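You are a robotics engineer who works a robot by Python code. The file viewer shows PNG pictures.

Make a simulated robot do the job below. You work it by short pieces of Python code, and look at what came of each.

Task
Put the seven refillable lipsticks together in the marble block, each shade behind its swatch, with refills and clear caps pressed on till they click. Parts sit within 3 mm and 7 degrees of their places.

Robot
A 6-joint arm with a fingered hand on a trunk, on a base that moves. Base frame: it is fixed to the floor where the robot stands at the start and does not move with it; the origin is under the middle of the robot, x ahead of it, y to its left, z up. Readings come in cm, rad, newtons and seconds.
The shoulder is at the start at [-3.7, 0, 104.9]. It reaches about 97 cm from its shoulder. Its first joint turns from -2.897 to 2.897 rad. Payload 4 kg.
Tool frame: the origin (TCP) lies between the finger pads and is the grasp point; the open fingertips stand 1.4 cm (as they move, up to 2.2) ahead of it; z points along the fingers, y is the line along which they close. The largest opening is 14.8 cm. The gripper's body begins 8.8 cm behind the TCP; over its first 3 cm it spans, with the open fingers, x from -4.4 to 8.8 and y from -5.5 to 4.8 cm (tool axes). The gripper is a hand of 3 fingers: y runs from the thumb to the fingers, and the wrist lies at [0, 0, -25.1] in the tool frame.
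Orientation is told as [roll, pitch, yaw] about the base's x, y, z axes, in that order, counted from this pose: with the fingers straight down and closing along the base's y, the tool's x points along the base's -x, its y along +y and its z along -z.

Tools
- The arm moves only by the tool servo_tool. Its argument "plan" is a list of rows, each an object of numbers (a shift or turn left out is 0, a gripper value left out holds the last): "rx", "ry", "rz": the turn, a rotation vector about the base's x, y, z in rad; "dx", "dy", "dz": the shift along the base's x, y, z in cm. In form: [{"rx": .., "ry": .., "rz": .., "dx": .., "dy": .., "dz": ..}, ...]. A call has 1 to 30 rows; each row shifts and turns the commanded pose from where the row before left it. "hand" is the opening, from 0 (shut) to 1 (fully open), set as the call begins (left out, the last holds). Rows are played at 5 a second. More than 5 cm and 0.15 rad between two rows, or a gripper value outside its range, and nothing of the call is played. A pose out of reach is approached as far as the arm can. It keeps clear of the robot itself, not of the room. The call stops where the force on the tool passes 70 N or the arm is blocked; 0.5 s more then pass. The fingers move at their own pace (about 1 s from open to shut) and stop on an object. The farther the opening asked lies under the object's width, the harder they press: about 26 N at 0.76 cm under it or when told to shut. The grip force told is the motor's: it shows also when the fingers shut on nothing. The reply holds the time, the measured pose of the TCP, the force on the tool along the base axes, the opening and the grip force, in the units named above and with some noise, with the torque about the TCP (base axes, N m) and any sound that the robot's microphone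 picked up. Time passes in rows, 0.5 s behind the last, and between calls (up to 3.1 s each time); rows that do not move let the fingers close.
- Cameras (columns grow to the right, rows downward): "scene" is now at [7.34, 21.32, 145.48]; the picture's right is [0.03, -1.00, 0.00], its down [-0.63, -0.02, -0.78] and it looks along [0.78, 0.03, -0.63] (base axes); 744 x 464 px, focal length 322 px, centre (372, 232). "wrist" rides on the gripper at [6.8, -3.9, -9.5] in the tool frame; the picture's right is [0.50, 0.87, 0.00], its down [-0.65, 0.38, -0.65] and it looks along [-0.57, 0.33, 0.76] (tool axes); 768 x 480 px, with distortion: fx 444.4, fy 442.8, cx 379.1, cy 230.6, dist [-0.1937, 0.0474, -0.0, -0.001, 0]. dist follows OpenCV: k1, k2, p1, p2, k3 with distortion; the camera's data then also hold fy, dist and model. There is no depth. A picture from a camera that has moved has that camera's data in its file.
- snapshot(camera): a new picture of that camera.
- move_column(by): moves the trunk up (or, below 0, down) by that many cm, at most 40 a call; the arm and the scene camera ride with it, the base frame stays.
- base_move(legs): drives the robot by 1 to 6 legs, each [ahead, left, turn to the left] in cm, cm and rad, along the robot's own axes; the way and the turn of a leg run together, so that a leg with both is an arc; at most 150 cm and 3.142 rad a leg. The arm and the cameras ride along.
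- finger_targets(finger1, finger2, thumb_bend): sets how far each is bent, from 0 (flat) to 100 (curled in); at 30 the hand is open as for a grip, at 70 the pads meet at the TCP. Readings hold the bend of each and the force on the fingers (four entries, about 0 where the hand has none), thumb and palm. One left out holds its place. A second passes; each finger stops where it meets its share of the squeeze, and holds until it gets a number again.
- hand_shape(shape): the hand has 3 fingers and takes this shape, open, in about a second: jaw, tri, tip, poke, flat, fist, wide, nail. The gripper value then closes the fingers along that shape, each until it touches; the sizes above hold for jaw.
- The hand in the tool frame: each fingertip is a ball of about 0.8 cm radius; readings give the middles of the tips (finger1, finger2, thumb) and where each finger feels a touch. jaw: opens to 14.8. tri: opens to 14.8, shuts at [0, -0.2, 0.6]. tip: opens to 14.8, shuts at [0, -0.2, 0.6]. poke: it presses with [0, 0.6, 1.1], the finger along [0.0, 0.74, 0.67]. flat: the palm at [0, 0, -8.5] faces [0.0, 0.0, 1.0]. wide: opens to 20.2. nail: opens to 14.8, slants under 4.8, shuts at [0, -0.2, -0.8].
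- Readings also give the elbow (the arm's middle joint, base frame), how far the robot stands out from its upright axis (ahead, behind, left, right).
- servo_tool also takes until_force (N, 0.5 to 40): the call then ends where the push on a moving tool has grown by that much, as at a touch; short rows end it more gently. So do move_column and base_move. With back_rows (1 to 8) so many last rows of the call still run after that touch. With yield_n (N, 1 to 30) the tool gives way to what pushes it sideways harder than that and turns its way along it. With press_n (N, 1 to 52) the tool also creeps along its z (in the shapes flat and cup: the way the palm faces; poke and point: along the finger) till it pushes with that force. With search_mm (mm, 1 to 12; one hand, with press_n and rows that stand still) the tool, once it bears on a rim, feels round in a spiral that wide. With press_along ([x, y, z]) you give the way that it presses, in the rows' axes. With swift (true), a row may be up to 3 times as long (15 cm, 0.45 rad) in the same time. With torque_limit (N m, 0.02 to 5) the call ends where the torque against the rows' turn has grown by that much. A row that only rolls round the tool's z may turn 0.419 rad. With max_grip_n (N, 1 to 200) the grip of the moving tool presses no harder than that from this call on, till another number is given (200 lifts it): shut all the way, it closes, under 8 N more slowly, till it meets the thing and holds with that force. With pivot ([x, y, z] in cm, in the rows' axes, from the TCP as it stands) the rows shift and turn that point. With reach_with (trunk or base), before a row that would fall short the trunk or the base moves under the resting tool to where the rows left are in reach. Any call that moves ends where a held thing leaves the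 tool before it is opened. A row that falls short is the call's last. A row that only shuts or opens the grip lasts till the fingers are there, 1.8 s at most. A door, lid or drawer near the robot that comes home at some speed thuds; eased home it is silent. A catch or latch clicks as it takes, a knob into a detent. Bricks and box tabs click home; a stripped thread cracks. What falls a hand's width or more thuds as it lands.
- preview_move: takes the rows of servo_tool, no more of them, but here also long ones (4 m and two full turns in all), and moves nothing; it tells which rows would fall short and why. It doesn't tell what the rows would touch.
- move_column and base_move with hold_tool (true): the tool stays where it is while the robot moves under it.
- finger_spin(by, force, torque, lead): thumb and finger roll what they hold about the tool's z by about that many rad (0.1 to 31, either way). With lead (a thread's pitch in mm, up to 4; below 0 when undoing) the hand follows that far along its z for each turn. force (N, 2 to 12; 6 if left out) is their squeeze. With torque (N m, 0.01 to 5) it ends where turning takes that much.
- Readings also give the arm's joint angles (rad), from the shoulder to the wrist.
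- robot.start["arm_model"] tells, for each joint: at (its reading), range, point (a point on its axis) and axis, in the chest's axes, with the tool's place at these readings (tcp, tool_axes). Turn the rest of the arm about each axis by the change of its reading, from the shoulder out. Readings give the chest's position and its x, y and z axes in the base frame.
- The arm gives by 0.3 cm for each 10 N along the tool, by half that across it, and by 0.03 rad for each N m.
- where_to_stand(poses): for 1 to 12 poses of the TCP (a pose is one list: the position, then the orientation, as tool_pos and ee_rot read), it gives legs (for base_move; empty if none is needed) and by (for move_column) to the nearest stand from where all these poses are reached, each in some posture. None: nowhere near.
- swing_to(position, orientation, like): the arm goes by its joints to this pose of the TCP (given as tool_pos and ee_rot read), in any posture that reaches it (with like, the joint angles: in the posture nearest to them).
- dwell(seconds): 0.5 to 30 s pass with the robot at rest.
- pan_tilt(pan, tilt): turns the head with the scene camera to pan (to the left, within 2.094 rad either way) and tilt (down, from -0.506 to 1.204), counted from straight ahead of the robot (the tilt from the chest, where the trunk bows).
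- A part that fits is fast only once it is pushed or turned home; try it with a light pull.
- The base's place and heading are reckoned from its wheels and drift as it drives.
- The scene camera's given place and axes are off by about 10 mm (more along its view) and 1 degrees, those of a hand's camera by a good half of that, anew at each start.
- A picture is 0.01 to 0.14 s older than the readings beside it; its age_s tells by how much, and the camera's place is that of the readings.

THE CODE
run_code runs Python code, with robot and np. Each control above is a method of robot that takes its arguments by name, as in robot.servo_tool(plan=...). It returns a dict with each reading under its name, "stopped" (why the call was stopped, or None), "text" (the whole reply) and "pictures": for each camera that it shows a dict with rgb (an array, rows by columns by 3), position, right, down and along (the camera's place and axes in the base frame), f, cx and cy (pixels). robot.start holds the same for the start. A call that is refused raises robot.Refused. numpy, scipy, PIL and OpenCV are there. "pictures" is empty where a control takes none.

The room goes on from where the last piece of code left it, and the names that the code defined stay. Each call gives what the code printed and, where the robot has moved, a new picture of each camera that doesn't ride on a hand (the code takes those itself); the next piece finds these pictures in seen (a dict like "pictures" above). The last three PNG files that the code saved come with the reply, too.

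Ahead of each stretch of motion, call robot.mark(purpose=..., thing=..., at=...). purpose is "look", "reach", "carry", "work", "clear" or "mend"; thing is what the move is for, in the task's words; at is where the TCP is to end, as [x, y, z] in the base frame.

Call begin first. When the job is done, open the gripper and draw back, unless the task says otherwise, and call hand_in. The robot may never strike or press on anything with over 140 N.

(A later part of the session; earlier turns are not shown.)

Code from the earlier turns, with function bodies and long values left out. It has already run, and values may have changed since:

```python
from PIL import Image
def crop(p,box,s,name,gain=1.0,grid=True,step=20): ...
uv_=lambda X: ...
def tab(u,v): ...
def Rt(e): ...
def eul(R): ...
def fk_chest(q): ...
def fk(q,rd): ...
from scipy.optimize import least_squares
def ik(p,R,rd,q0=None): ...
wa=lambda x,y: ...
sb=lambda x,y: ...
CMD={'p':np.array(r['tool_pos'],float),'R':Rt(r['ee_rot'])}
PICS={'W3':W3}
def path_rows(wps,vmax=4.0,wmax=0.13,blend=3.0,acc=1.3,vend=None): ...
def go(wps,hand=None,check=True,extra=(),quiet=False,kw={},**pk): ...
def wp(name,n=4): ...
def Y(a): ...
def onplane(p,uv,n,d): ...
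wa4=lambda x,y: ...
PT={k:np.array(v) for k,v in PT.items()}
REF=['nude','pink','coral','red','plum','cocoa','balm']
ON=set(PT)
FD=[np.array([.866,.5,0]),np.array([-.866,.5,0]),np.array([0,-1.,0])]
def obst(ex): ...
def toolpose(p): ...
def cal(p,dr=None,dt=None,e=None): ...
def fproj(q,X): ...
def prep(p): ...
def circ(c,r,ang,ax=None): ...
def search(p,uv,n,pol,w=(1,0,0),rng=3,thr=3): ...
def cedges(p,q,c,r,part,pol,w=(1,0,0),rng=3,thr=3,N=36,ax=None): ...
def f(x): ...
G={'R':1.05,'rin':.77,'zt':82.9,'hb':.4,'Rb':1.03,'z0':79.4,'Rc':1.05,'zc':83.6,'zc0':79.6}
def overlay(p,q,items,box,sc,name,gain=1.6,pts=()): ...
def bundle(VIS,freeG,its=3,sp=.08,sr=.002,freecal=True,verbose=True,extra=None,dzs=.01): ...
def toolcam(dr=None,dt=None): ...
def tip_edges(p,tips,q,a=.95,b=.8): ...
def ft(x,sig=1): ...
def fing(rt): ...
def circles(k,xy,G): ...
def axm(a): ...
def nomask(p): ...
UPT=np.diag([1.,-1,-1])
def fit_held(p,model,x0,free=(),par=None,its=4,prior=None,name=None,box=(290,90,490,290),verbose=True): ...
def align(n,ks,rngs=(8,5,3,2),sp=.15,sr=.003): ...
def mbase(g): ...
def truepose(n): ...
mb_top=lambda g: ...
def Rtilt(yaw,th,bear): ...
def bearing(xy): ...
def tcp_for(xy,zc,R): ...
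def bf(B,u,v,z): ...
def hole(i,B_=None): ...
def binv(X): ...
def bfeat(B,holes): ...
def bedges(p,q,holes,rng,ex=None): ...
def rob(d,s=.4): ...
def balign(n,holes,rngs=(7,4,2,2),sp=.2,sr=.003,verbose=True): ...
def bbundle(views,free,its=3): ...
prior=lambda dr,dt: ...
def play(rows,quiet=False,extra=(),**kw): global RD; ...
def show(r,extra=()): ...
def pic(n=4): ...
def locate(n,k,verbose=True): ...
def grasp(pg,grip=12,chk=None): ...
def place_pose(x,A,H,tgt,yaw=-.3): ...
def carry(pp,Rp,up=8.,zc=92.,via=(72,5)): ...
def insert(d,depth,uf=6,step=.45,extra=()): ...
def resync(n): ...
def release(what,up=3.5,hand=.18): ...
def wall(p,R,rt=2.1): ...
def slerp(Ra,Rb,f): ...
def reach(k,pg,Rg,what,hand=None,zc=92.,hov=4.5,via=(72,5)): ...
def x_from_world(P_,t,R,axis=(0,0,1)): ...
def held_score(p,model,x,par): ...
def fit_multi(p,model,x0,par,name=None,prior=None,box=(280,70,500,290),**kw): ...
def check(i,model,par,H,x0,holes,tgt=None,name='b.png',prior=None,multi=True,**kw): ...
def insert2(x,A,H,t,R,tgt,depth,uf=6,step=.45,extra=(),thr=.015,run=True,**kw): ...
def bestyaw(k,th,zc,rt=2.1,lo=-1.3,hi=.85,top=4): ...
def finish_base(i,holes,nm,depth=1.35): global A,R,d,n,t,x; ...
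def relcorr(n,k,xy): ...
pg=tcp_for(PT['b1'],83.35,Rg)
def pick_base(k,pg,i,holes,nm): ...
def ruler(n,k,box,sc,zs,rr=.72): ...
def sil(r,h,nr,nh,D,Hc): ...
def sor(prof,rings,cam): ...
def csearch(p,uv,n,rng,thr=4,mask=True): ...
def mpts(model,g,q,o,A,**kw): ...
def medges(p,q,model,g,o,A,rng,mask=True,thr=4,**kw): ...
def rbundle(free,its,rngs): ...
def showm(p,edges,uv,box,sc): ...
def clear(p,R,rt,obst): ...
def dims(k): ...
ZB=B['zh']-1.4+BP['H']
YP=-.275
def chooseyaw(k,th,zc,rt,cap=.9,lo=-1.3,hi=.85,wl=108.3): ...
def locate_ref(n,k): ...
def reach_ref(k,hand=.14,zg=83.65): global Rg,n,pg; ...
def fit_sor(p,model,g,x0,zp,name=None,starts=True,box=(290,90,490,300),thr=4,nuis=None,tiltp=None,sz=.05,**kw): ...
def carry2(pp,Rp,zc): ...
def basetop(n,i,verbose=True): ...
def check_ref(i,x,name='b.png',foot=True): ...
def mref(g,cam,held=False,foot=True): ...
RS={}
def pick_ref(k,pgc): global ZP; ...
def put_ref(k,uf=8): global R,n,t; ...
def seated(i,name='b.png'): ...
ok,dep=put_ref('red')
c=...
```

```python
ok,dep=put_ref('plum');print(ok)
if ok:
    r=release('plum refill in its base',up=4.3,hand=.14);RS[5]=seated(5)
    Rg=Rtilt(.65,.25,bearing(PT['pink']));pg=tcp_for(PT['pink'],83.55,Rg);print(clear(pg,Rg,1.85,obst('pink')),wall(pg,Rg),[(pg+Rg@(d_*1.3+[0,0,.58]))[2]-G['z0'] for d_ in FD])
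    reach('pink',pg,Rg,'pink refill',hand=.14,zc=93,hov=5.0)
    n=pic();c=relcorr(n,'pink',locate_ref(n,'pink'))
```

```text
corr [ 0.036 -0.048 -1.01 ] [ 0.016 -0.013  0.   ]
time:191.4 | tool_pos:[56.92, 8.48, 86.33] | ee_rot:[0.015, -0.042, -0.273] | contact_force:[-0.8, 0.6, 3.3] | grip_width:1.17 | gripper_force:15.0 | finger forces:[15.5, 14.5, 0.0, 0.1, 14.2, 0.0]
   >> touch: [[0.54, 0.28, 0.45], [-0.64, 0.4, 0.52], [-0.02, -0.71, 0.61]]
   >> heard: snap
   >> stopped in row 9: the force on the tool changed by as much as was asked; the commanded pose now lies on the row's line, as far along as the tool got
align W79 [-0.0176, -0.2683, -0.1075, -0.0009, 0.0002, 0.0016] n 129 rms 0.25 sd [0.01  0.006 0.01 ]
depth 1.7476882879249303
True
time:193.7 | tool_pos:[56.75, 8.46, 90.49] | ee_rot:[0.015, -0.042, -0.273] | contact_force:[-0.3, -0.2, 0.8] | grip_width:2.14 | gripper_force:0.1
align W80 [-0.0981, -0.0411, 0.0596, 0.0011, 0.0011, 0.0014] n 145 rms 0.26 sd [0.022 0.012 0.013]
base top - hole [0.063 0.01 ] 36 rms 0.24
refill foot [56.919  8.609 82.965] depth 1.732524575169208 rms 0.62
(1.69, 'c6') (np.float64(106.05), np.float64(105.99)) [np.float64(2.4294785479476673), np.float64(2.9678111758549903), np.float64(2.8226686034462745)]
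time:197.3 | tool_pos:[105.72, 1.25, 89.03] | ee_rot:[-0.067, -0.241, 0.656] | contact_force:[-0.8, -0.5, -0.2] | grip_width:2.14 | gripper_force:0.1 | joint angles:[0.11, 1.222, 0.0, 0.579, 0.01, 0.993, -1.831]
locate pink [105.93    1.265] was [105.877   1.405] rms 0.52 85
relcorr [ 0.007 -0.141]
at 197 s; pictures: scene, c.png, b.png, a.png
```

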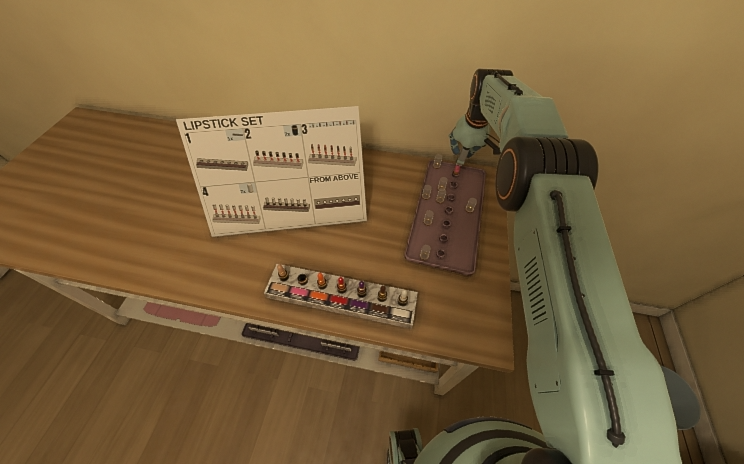

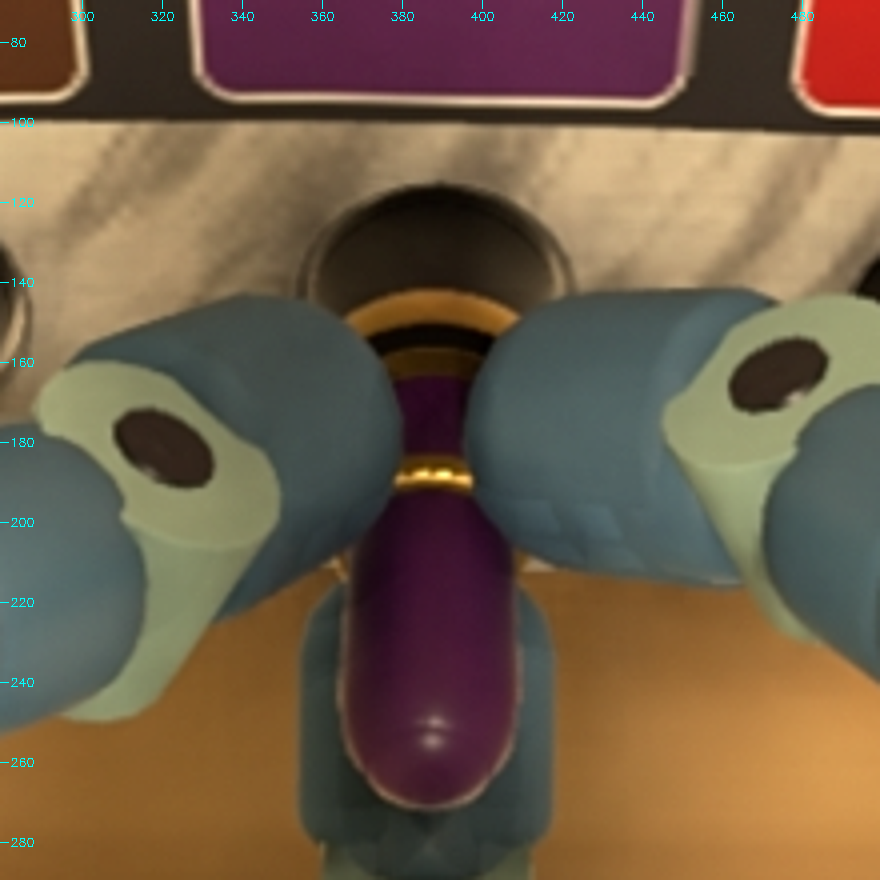

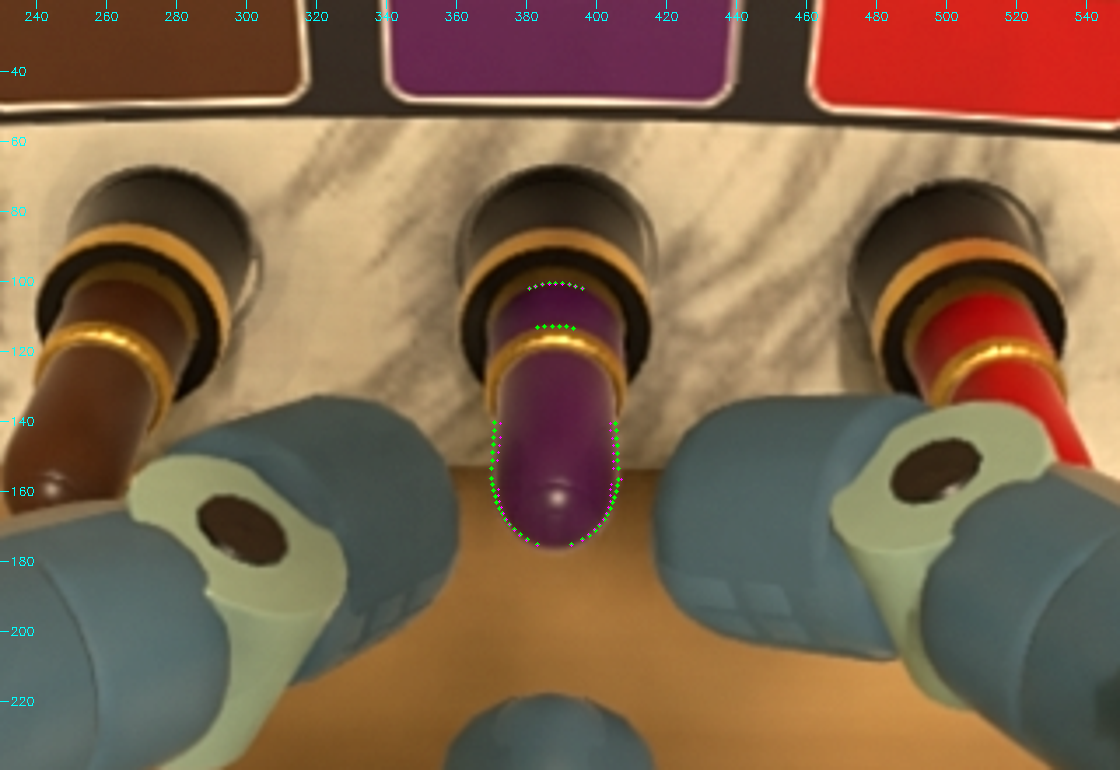

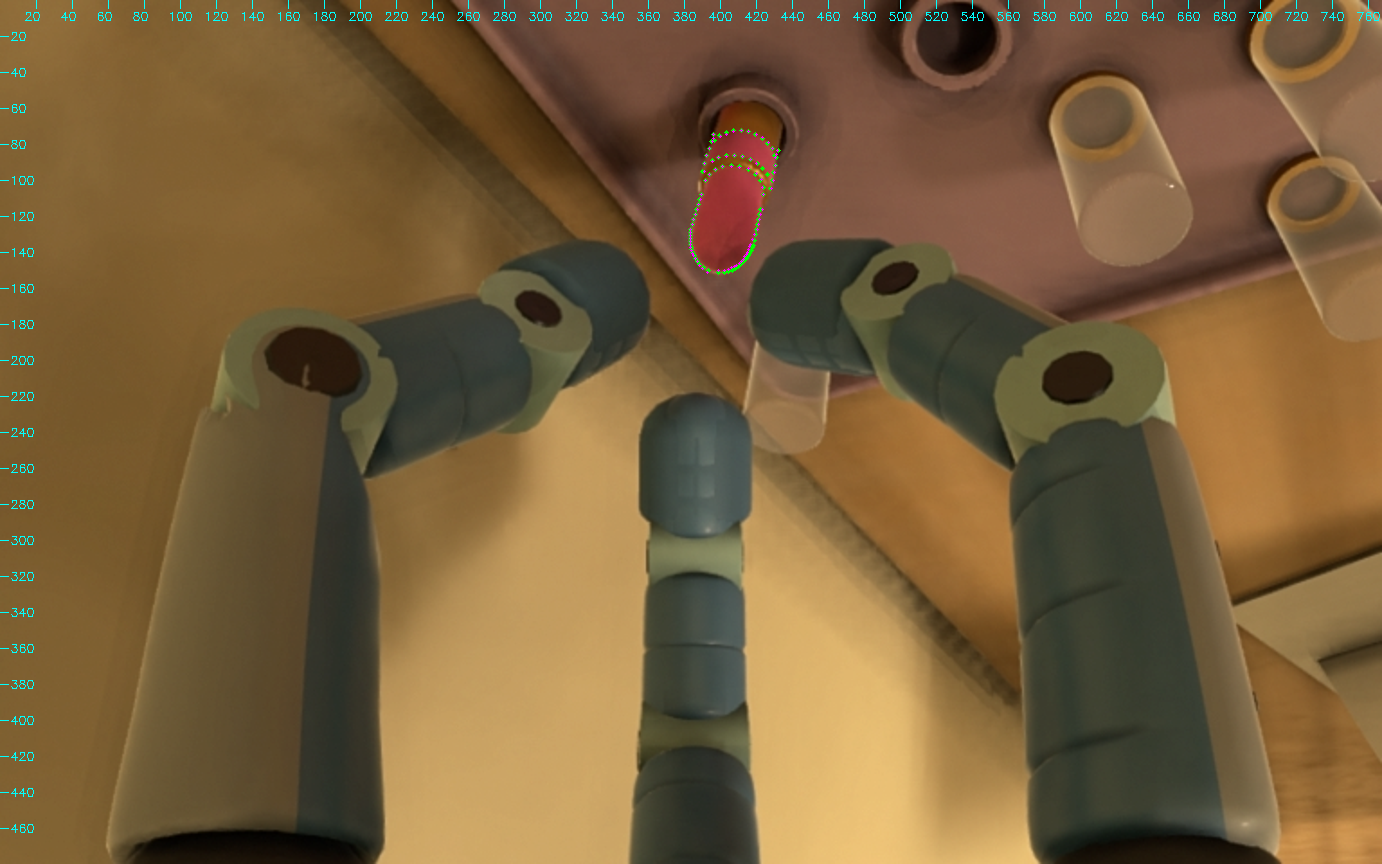

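```python
n,x,A,t,R,tg=pick_ref('pink',pg+c*.6)
print([(t+R@(d_*1.3+[0,0,.58]))[2]-(t+R@x[:3])[2] for d_ in FD])
```

```text
time:199.6 | tool_pos:[105.73, 1.17, 84.01] | ee_rot:[-0.067, -0.241, 0.656] | contact_force:[-0.6, 0.7, -0.4] | grip_width:1.43 | gripper_force:14.5 | finger forces:[9.9, 10.0, 0.1, 0.0, 9.9, 0.0]
   >> mean force: [-0.02, -0.07, 0.07]
   >> touch: [[0.7, 0.32, 0.61], [-0.62, 0.33, 0.43], [0.06, -0.84, 0.49]]
time:204.3 | tool_pos:[53.05, 22.68, 88.93] | ee_rot:[-0.04, -0.129, -0.273] | contact_force:[1.0, 0.3, -0.7] | grip_width:1.31 | gripper_force:15.1 | joint angles:[-0.773, 0.752, 0.0, 1.625, -0.291, 0.754, 0.197]
   >> touch: [[0.63, 0.3, 0.46], [-0.69, 0.34, 0.44], [0.0, -0.8, 0.48]]
align W83 [-0.055, 0.0513, 0.0953, -0.0026, -0.0, 0.0014] n 127 rms 0.26 sd [0.017 0.01  0.016]
held foot [ 0.41   0.016  3.234 -0.039  0.134  0.63   5.454] sd [0.018 0.013 0.043 0.003 0.004] score 80.0 of 88 grip h 2.683 prior 2.74
base top - hole [-0.029 -0.055] 36 rms 0.16
true-cmd [-0.072  0.086  0.002] foot [53.083 22.65  85.753] target-foot [ 0.16  -0.07  -1.055] axis [0.004 0.002 1.   ]
[np.float64(2.509907378712441), np.float64(2.801705532830354), np.float64(2.7367565930707656)]
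at 204 s; pictures: scene, a.png, b.png
```

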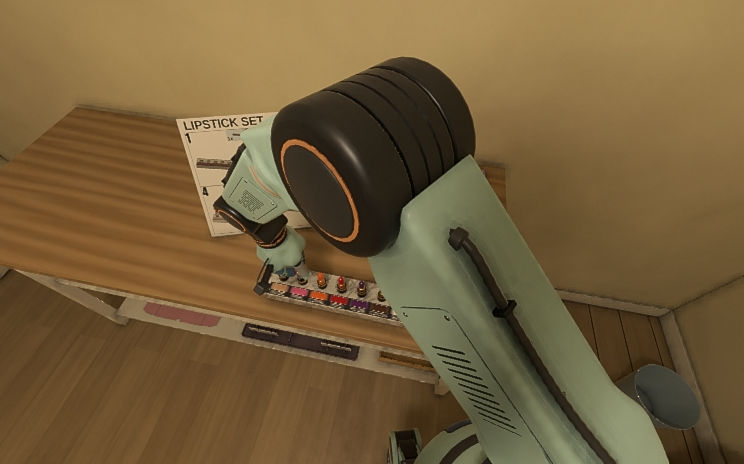

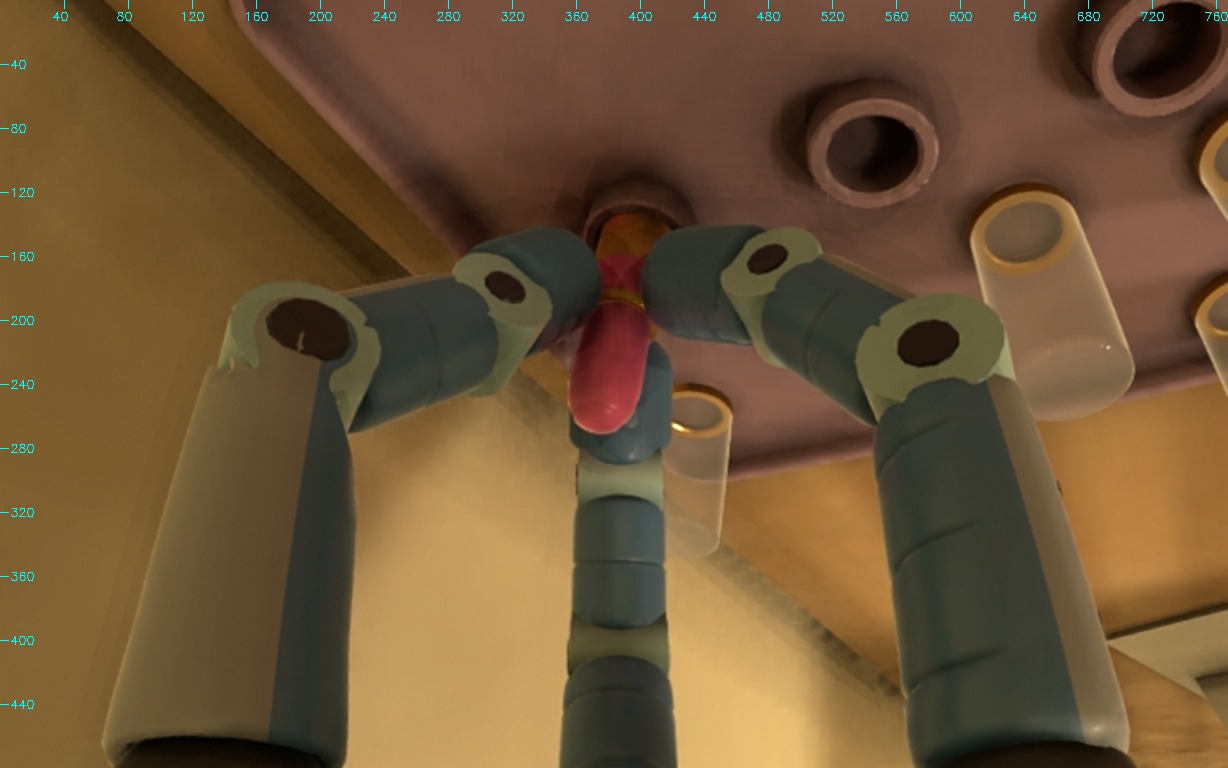

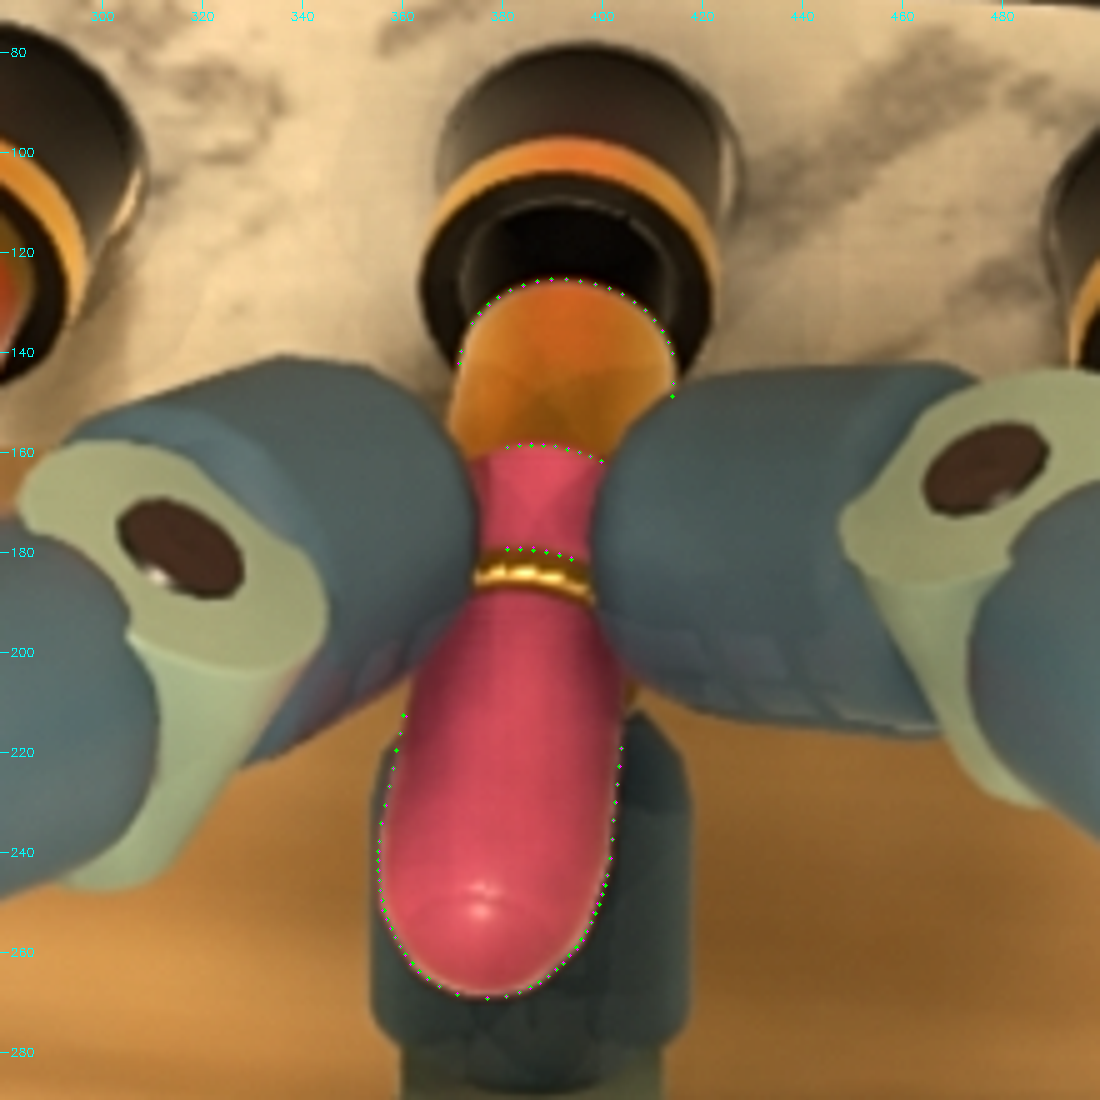

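```python
ok,dep=put_ref('pink');print(ok)
if ok:
    r=release('pink refill in its base',up=4.5,hand=.14);RS[2]=seated(2)
CT={'c6':.02,'c7':.40}
for k in ['c1','c2','c3','c4','c5','c6','c7']: bestyaw(k,CT.get(k,0),84.05,rt=2.1,top=3)
crop(PICS['W57'],(550,0,730,160),7,'a.png',1.5)
```

```text
corr [ 0.219 -0.059 -1.056] [-0.004  0.018  0.   ]
time:207.0 | tool_pos:[53.42, 22.65, 86.25] | ee_rot:[-0.045, -0.115, -0.272] | contact_force:[-0.7, -0.9, 2.9] | grip_width:1.36 | gripper_force:15.1 | finger forces:[12.9, 12.5, 0.0, 0.0, 16.6, 0.1]
   >> touch: [[0.56, 0.18, 0.55], [-0.61, 0.22, 0.4], [-0.08, -0.84, 0.47]]
   >> heard: snap
   >> stopped in row 9: the force on the tool changed by as much as was asked; the commanded pose now lies on the row's line, as far along as the tool got
align W84 [-0.0459, -0.062, 0.0193, -0.0007, -0.0001, 0.0011] n 110 rms 0.25 sd [0.01  0.007 0.013]
depth 1.7062685687275092
True
time:209.0 | tool_pos:[53.38, 22.57, 90.64] | ee_rot:[-0.045, -0.117, -0.272] | contact_force:[0.1, 0.6, -0.4] | grip_width:1.97 | gripper_force:0.0
align W85 [-0.0989, 0.0446, 0.0079, -0.0029, -0.0001, -0.0006] n 107 rms 0.26 sd [0.023 0.014 0.019]
base top - hole [ 0.053 -0.026] 36 rms 0.2
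refill foot [53.305 22.613 83.116] depth 1.5817067597061367 rms 0.43
c1 [(-1.275, 7.79, 'c2'), (0.8, 7.79, 'c2'), (-1.3, 7.77, 'c2')]
c2 [(0.625, 5.02, 'c1'), (0.6, 4.99, 'c5'), (0.65, 4.98, 'c1')]
c3 [(0.05, 5.58, 'c4'), (0.075, 5.51, 'c4'), (0.025, 5.49, 'c4')]
c4 [(0.425, 0.91, 'c5'), (0.4, 0.84, 'c6'), (0.45, 0.83, 'c5')]
c5 [(-0.675, 1.06, 'c4'), (-0.7, 1.03, 'c6'), (-0.65, 0.99, 'c4')]
c6 [(-0.5, 1.23, 'c5'), (-0.525, 1.18, 'c4'), (-0.475, 1.16, 'c5')]
c7 [(-0.025, 5.46, 'c6'), (-0.05, 5.38, 'c6'), (-0.0, 5.33, 'c6')]
at 209 s; pictures: scene, c.png, b.png, a.png
```

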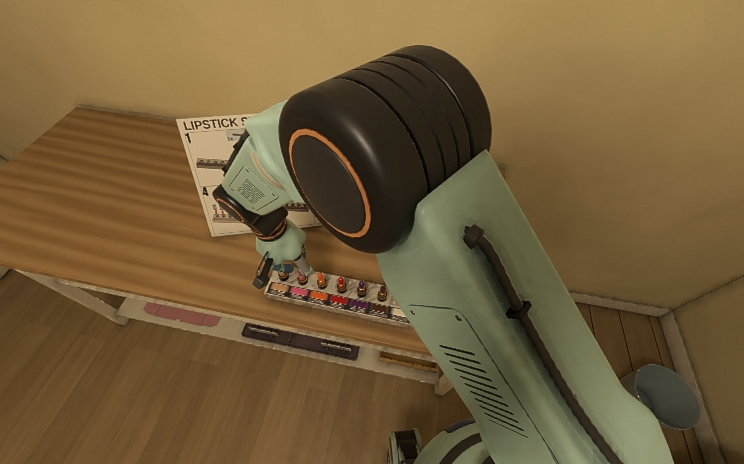

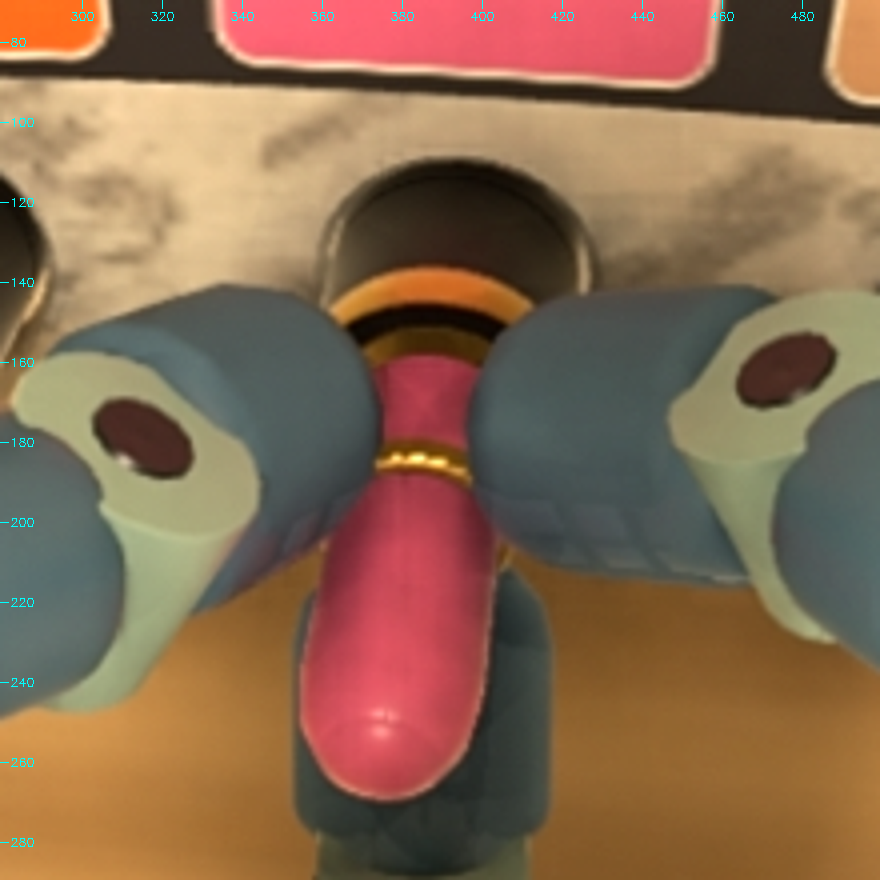

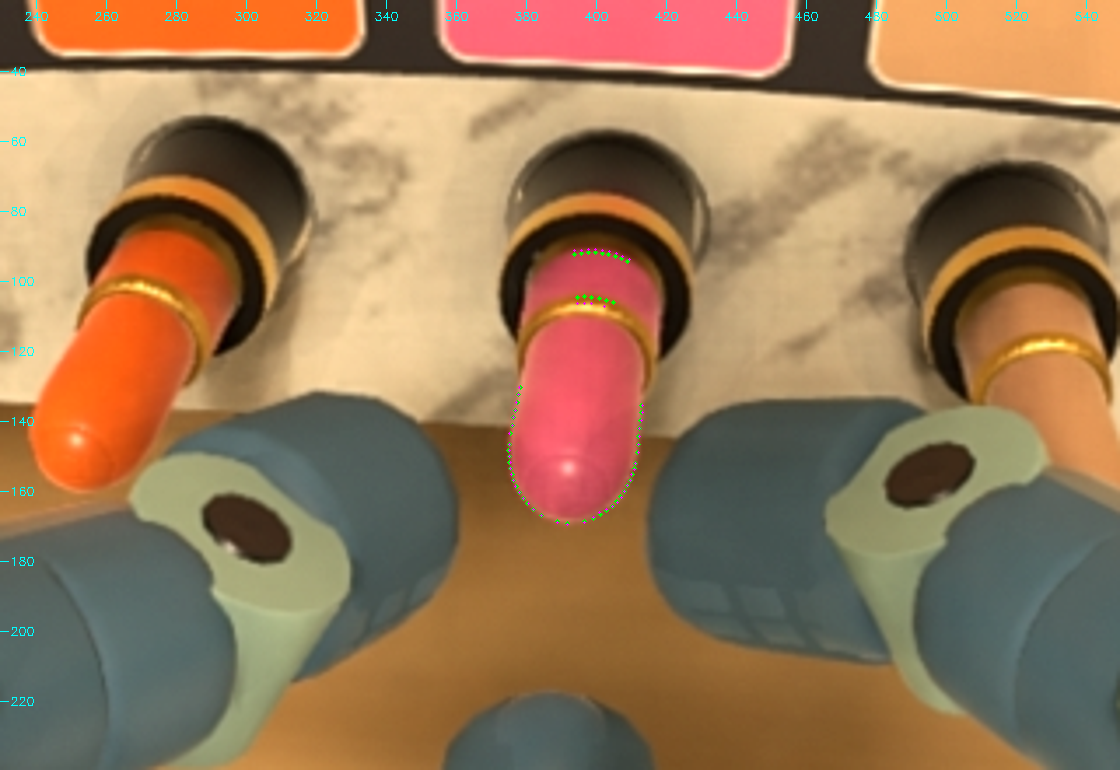

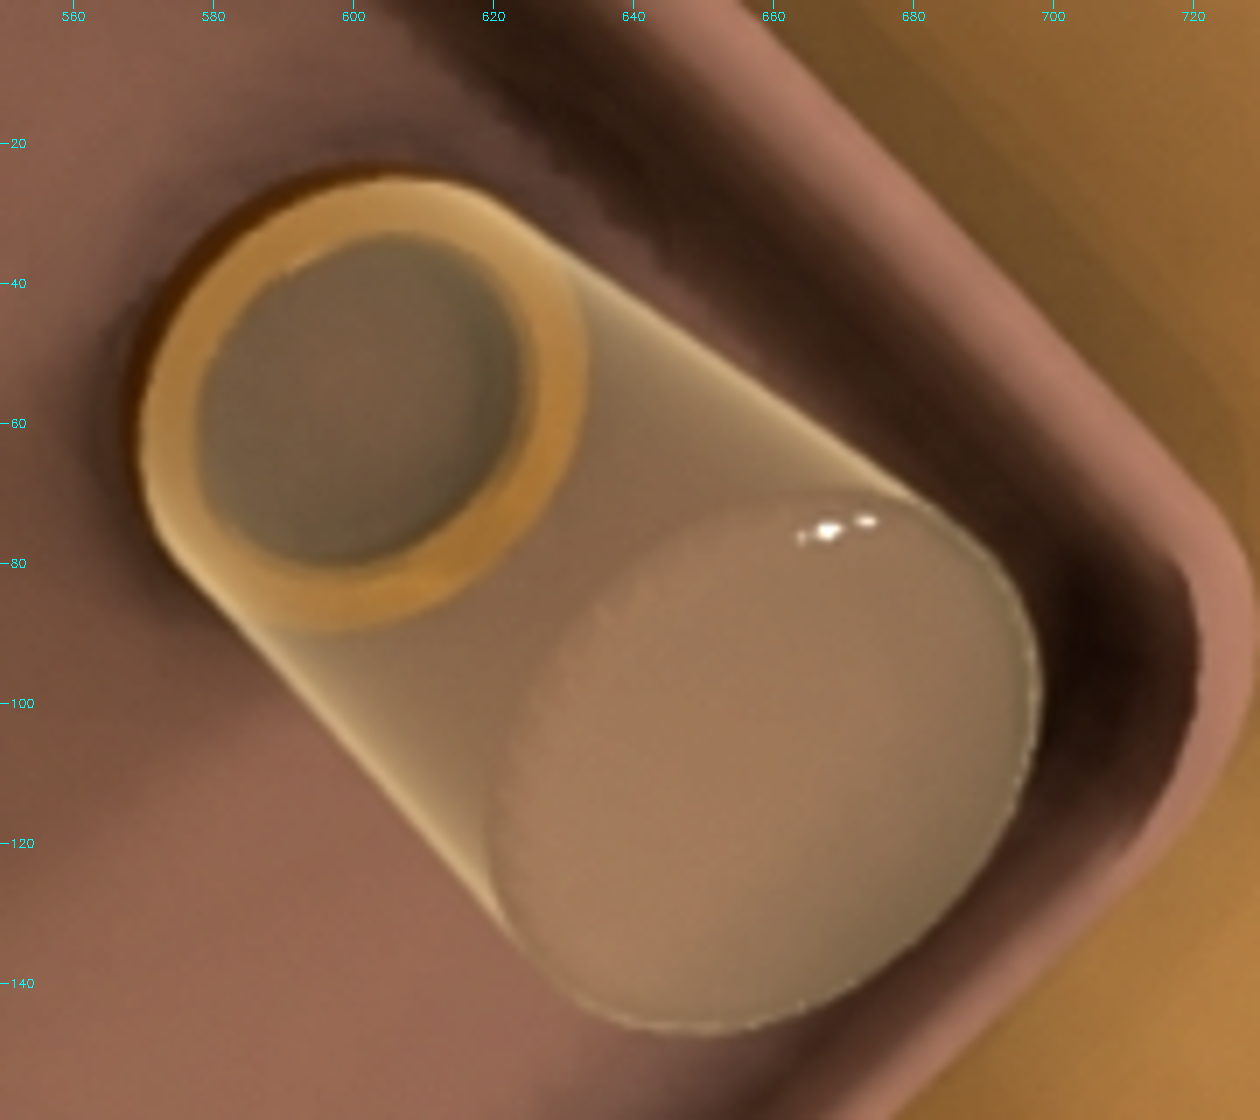

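```python
def reach_cap(k,zg=83.85,yaw=None,what='clear cap'):
    global pg,Rg,n
    th=CT.get(k,0);a=chooseyaw(k,th,zg,2.15) if yaw is None else yaw;Rg=Rtilt(a,th,bearing(PT[k]));pg=tcp_for(PT[k],zg,Rg)
    reach(k,pg,Rg,what,hand=.175,zc=93,hov=4.0)
    n=pic();xy=locate(n,k)
    overlay(PICS[n],cal(PICS[n]),[(c[1],c[2]) for c in circles(k,xy,G)],np.array((0,0,768,480)),1.6,'a.png')
    return relcorr(n,k,xy)
c=reach_cap('c1')
```

```text
c1 yaw (-0.275, 4.76, 'c2')
time:211.9 | tool_pos:[73.96, -0.61, 88.43] | ee_rot:[0.0, 0.004, -0.276] | contact_force:[0.1, -0.1, 0.4] | grip_width:2.6 | gripper_force:0.1 | joint angles:[-0.103, 0.614, 0.0, 1.887, -0.014, 0.546, -0.679]
locate c1 [74.054 -0.647] was [73.969 -0.537] rms 0.21 36 cam-cmd [ 0.011 -0.066  0.144]
relcorr [ 0.074 -0.044]
at 212 s; pictures: scene, a.png
```

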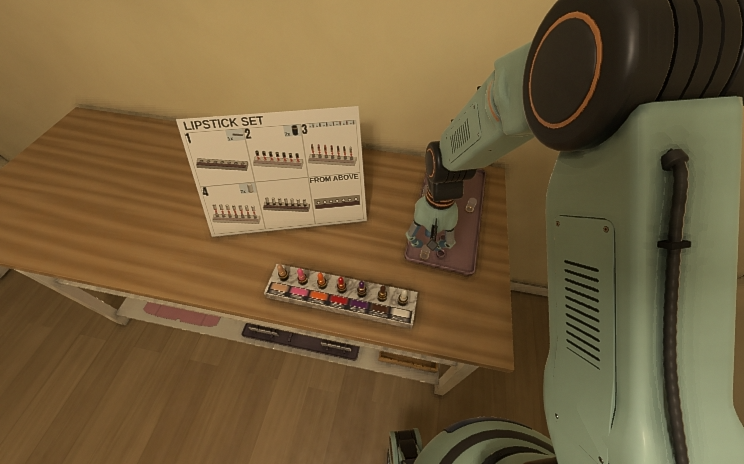

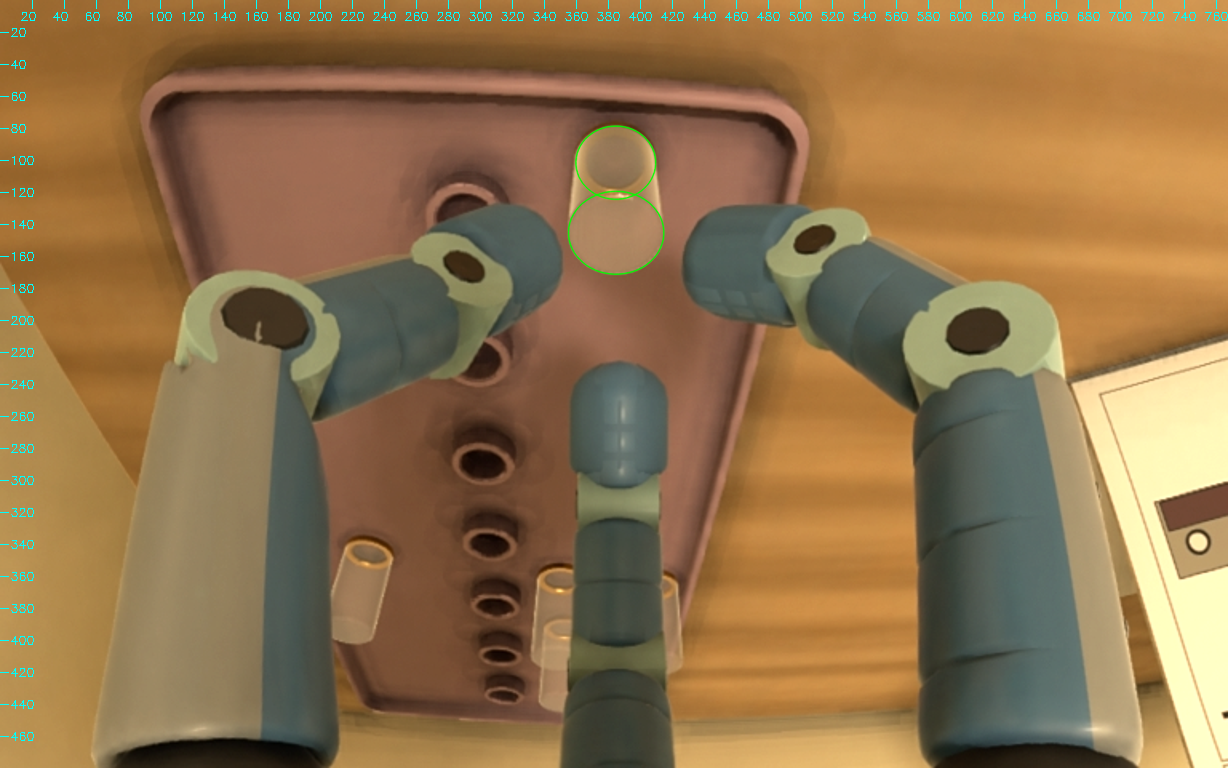

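```python
pgc=pg+c*.5
r=go([(pgc,None)],vmax=2.0,acc=.9,vend=.4,quiet=True);nA=pic(8)
r=play([dict(dz=0)],hand=0.0,max_grip_n=14,extra=('finger forces',));nB=pic(8)
crop(PICS[nA],(310,100,470,280),6,'a.png',1.6);crop(PICS[nB],(310,100,470,280),6,'b.png',1.6)
```

```text
time:214.3 | tool_pos:[74.16, -0.64, 84.4] | ee_rot:[0.0, 0.004, -0.276] | contact_force:[-0.2, -0.6, 0.1] | grip_width:1.7 | gripper_force:14.2 | finger forces:[12.8, 13.2, 0.0, 0.0, 12.8, 0.1]
   >> mean force: [-0.13, 0.0, 0.41]
   >> touch: [[1.03, 0.62, 0.5], [-0.9, 0.49, 0.52], [-0.02, -0.97, 0.47]]
at 214 s; pictures: scene, a.png, b.png
```

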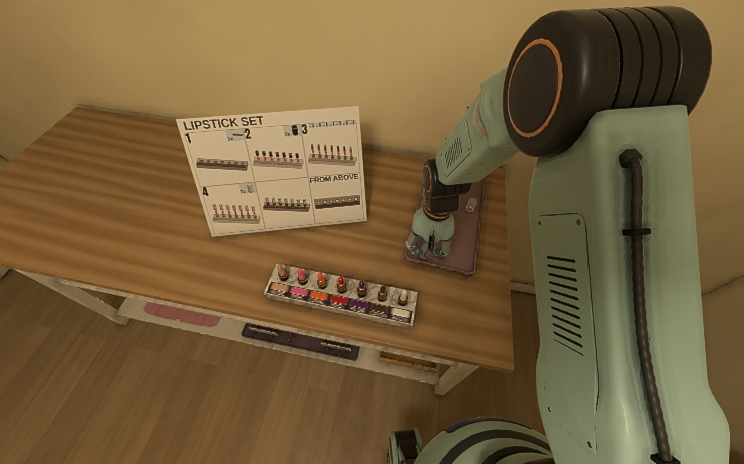

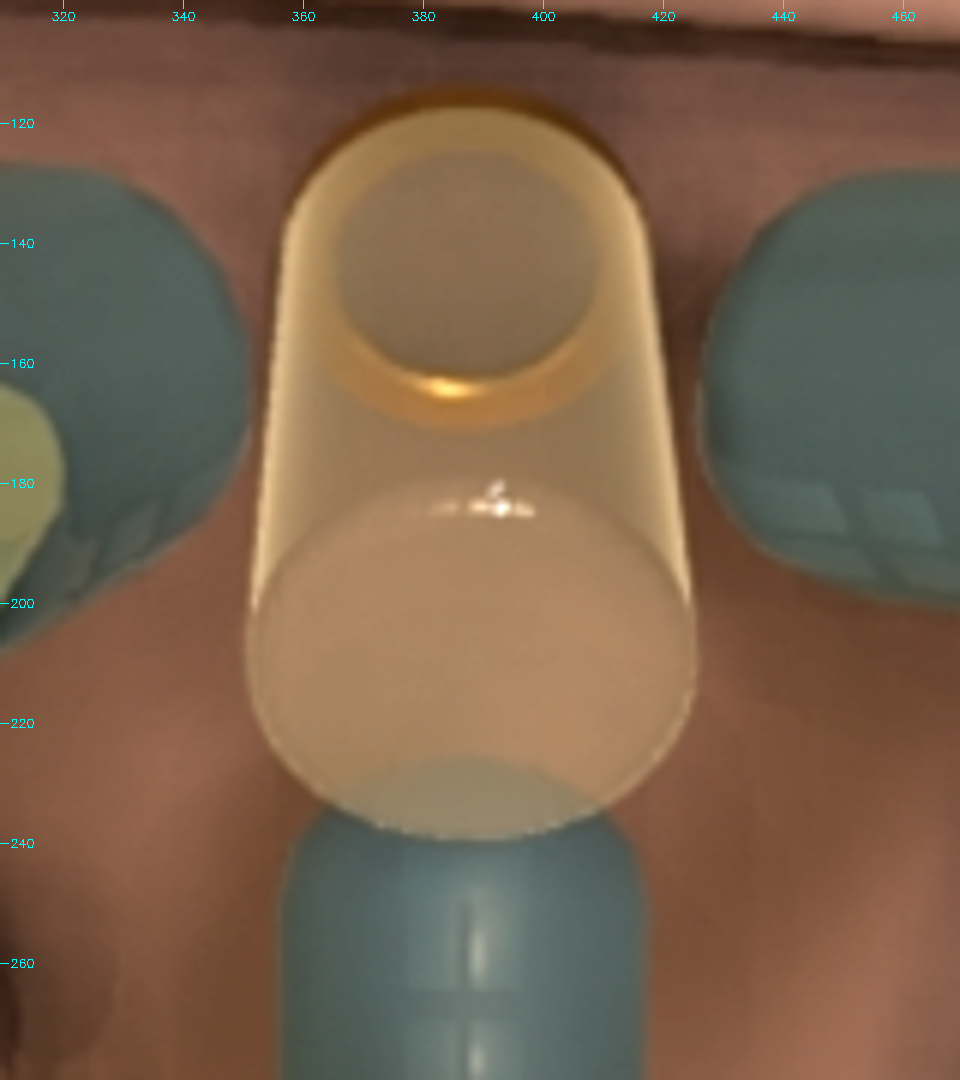

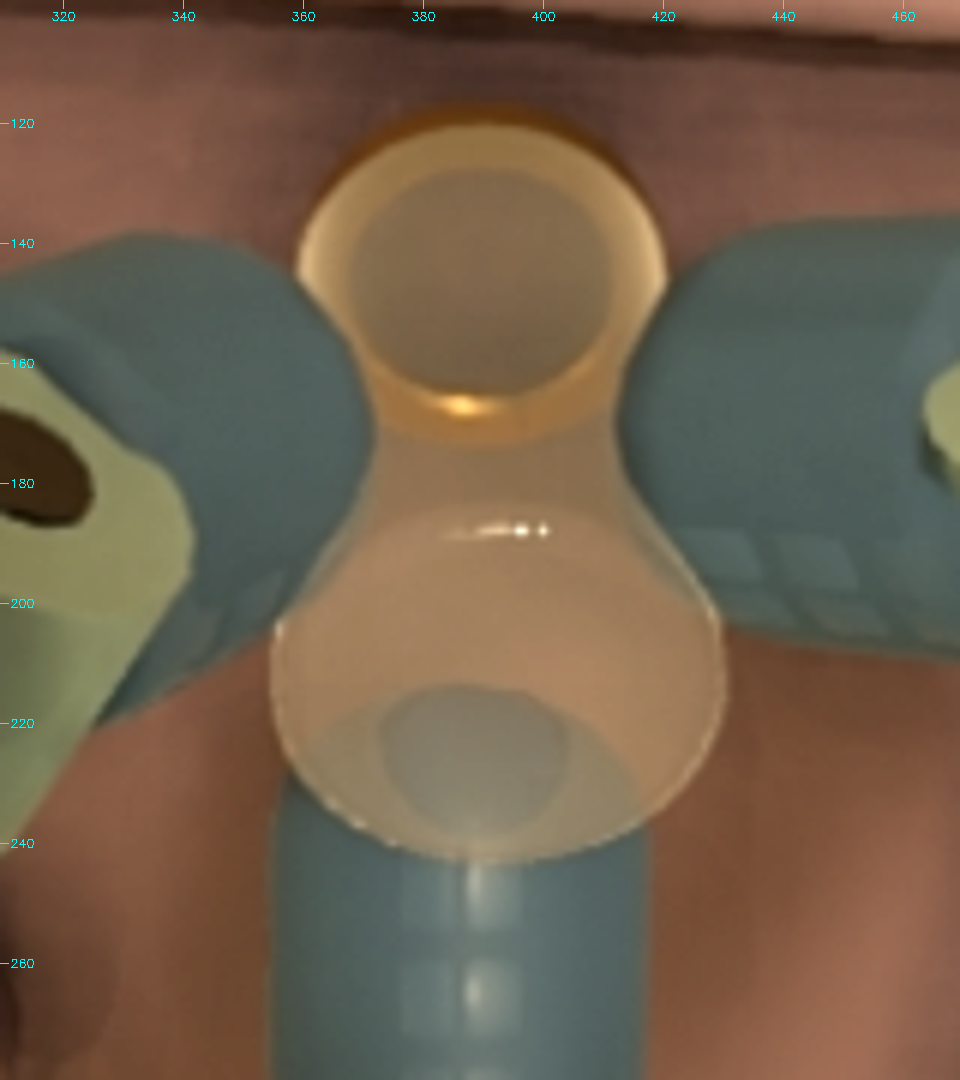

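```python
CP={'R':1.07,'hr':.2,'rin':.8,'H':3.97,'Rt':1.06,'Ro':1.05}
def mcap(g,cam,**kw):
    z=np.zeros(0)
    rings=[(g['hr'],g['R'],-1.35,1.35,25),(g['hr'],g['rin'],-1.3,1.3,15),(g['hr'],g['Ro'],np.pi-.45,np.pi+.45,7),(g['H'],g['Rt'],1.6,2*np.pi-1.6,33)]
    return sor((z,z,z,z),rings,cam)
ZP=float(CMD['p'][2]-.58-G['z0']);x0=x_from_world(np.r_[PT['c1'],G['z0']],CMD['p'],CMD['R']);print(x0,ZP)
def fit_shape(p,model,g,x0,free,zp):
    q=toolcam();y=np.r_[x0[:2],[g[k] for k in free]]
    for rg in(5,3,2,2):
        gg=lambda y:{**g,**dict(zip(free,y[2:]))};o=lambda y:np.r_[y[:2],zp+.58]
        i,e,nn,uv=medges(p,q,model,gg(y),o(y),UPT,rg,mask=False,thr=2.5)
        s=least_squares(lambda y:rob(((fproj(q,mpts(model,gg(y),q,o(y),UPT)[0][i])-e)*nn).sum(1)),y);y=s.x
    print(y[:2],{k:round(float(v),3) for k,v in gg(y).items()},np.sqrt(np.mean(s.fun**2)),len(i));Image.fromarray(showm(p,e,uv,(310,100,470,280),5)).save('a.png');return gg(y)
CP=fit_shape(PICS[nA],mcap,CP,x0,['R','rin','H','Rt','Ro'],ZP)
NC={'R':.008,'Rt':.012}
x,A=fit_sor(PICS[nB],mcap,CP,x0,ZP,nuis=NC,thr=2.5,name='b.png')
```

```text
[ 0.042  0.011  3.62  -0.     0.   ] 3.0399861090829745
[ 0.157 -0.058] {'R': 1.085, 'hr': 0.2, 'rin': 0.82, 'H': 3.963, 'Rt': 1.077, 'Ro': 1.077} 0.2419279623276552 80
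held foot [ 0.119  0.054  3.576  0.015 -0.003  1.091  1.086] sd [0.017 0.011 0.033 0.003 0.004] score 75.8 of 80 grip h 2.995 prior 3.04
at 214 s; pictures: a.png, b.png
```

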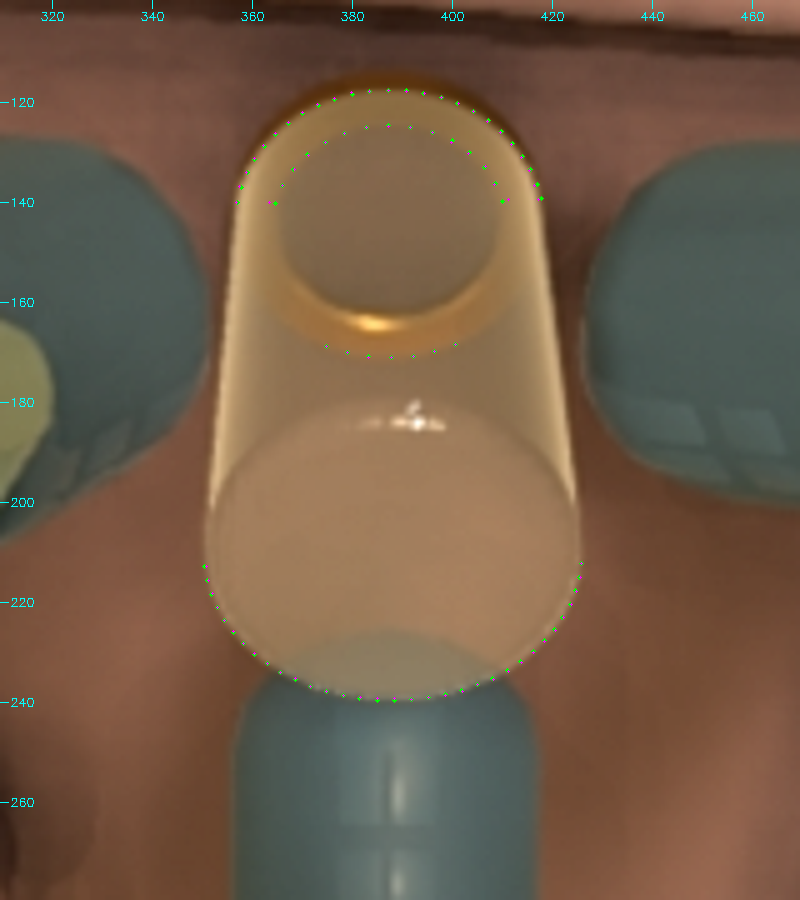

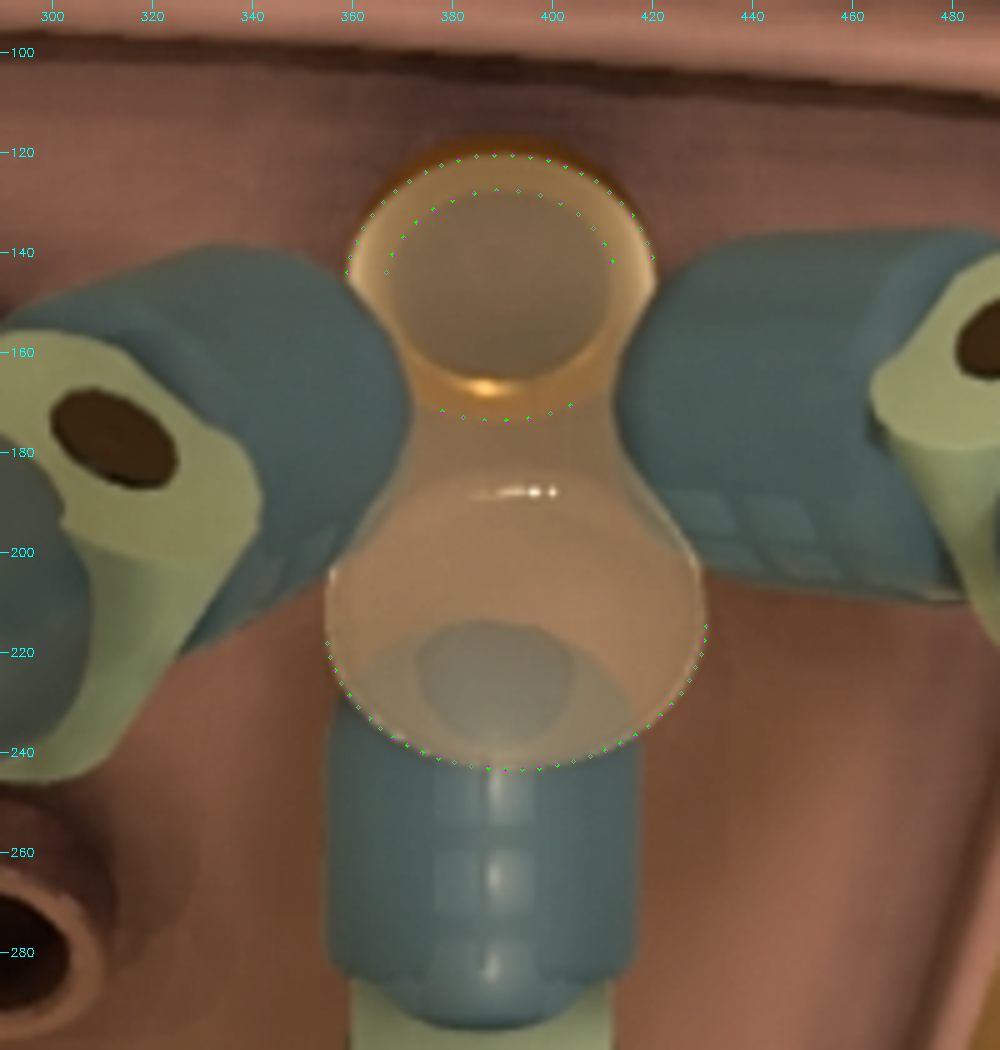

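```python
ZT=ZB-1.68+5.43
def carry3(pp,Rp,zc=94.5,via=(72,5)):
    p0=CMD['p'].copy();wps=[(np.r_[p0[:2],92.],None)]
    if p0[0]>88: wps.append((np.r_[via,zc],slerp(CMD['R'],Rp,.6)))
    wps+=[(np.r_[pp[:2],max(zc,pp[2]+2.4)],Rp),(pp,None)]
    return go(wps,vend=.5,extra=('joint angles',))
def check_cap(i,x,name='b.png'):
    n=pic(6);balign(n,[]);t,R=truepose(n)
    x,A=fit_sor(PICS[n],mcap,CP,x,ZP,nuis=NC,thr=2.5,name=name,box=(270,20,510,280))
    tg=basetop(n,i);ft=t+R@x[:3]
    print('true-cmd',t-CMD['p'],'foot',ft,'target-foot',tg-ft,'axis',R@A[:,2],'earlier',RS[i][:2]-hole(i)[:2]);return n,x,A,t,R,tg
def carry_cap(k,i,x,A,yaw=YP):
    pp,Rp=place_pose(x,A,0,np.r_[RS[i][:2],ZT+.55],yaw)
    robot.mark(purpose='carry',thing=f'clear cap to the {REF[i-1]} lipstick',at=list(map(float,pp-[0,0,ZT+.55-ZB])))
    carry3(pp,Rp);ON.discard(k);return check_cap(i,x)
n,x,A,t,R,tg=carry_cap('c1',7,x,A)
```

```text
time:216.5 | tool_pos:[59.42, -0.91, 92.58] | ee_rot:[0.009, 0.004, -0.275] | contact_force:[0.2, 0.4, 0.0] | grip_width:1.7 | gripper_force:14.3 | joint angles:[-0.319, 0.344, 0.0, 2.281, -0.058, 0.417, -0.422]
   >> touch: [[0.99, 0.63, 0.49], [-0.85, 0.48, 0.48], [-0.07, -0.88, 0.45]]
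align W89 [-0.037, -0.1303, 0.0348, -0.0008, 0.0005, 0.0016] n 97 rms 0.29 sd [0.031 0.018 0.036]
held foot [0.139 0.067 3.559 0.012 0.003 1.09  1.083] sd [0.019 0.013 0.035 0.004 0.005] score 57.7 of 80 grip h 2.978 prior 3.04
base top - hole [0.07  0.025] 36 rms 0.31
true-cmd [ 0.046 -0.083 -0.002] foot [59.268 -0.822 89.013] target-foot [ 0.002  0.092 -4.316] axis [0.008 0.002 1.   ] earlier [0.051 0.021]
at 217 s; pictures: scene, b.png
```

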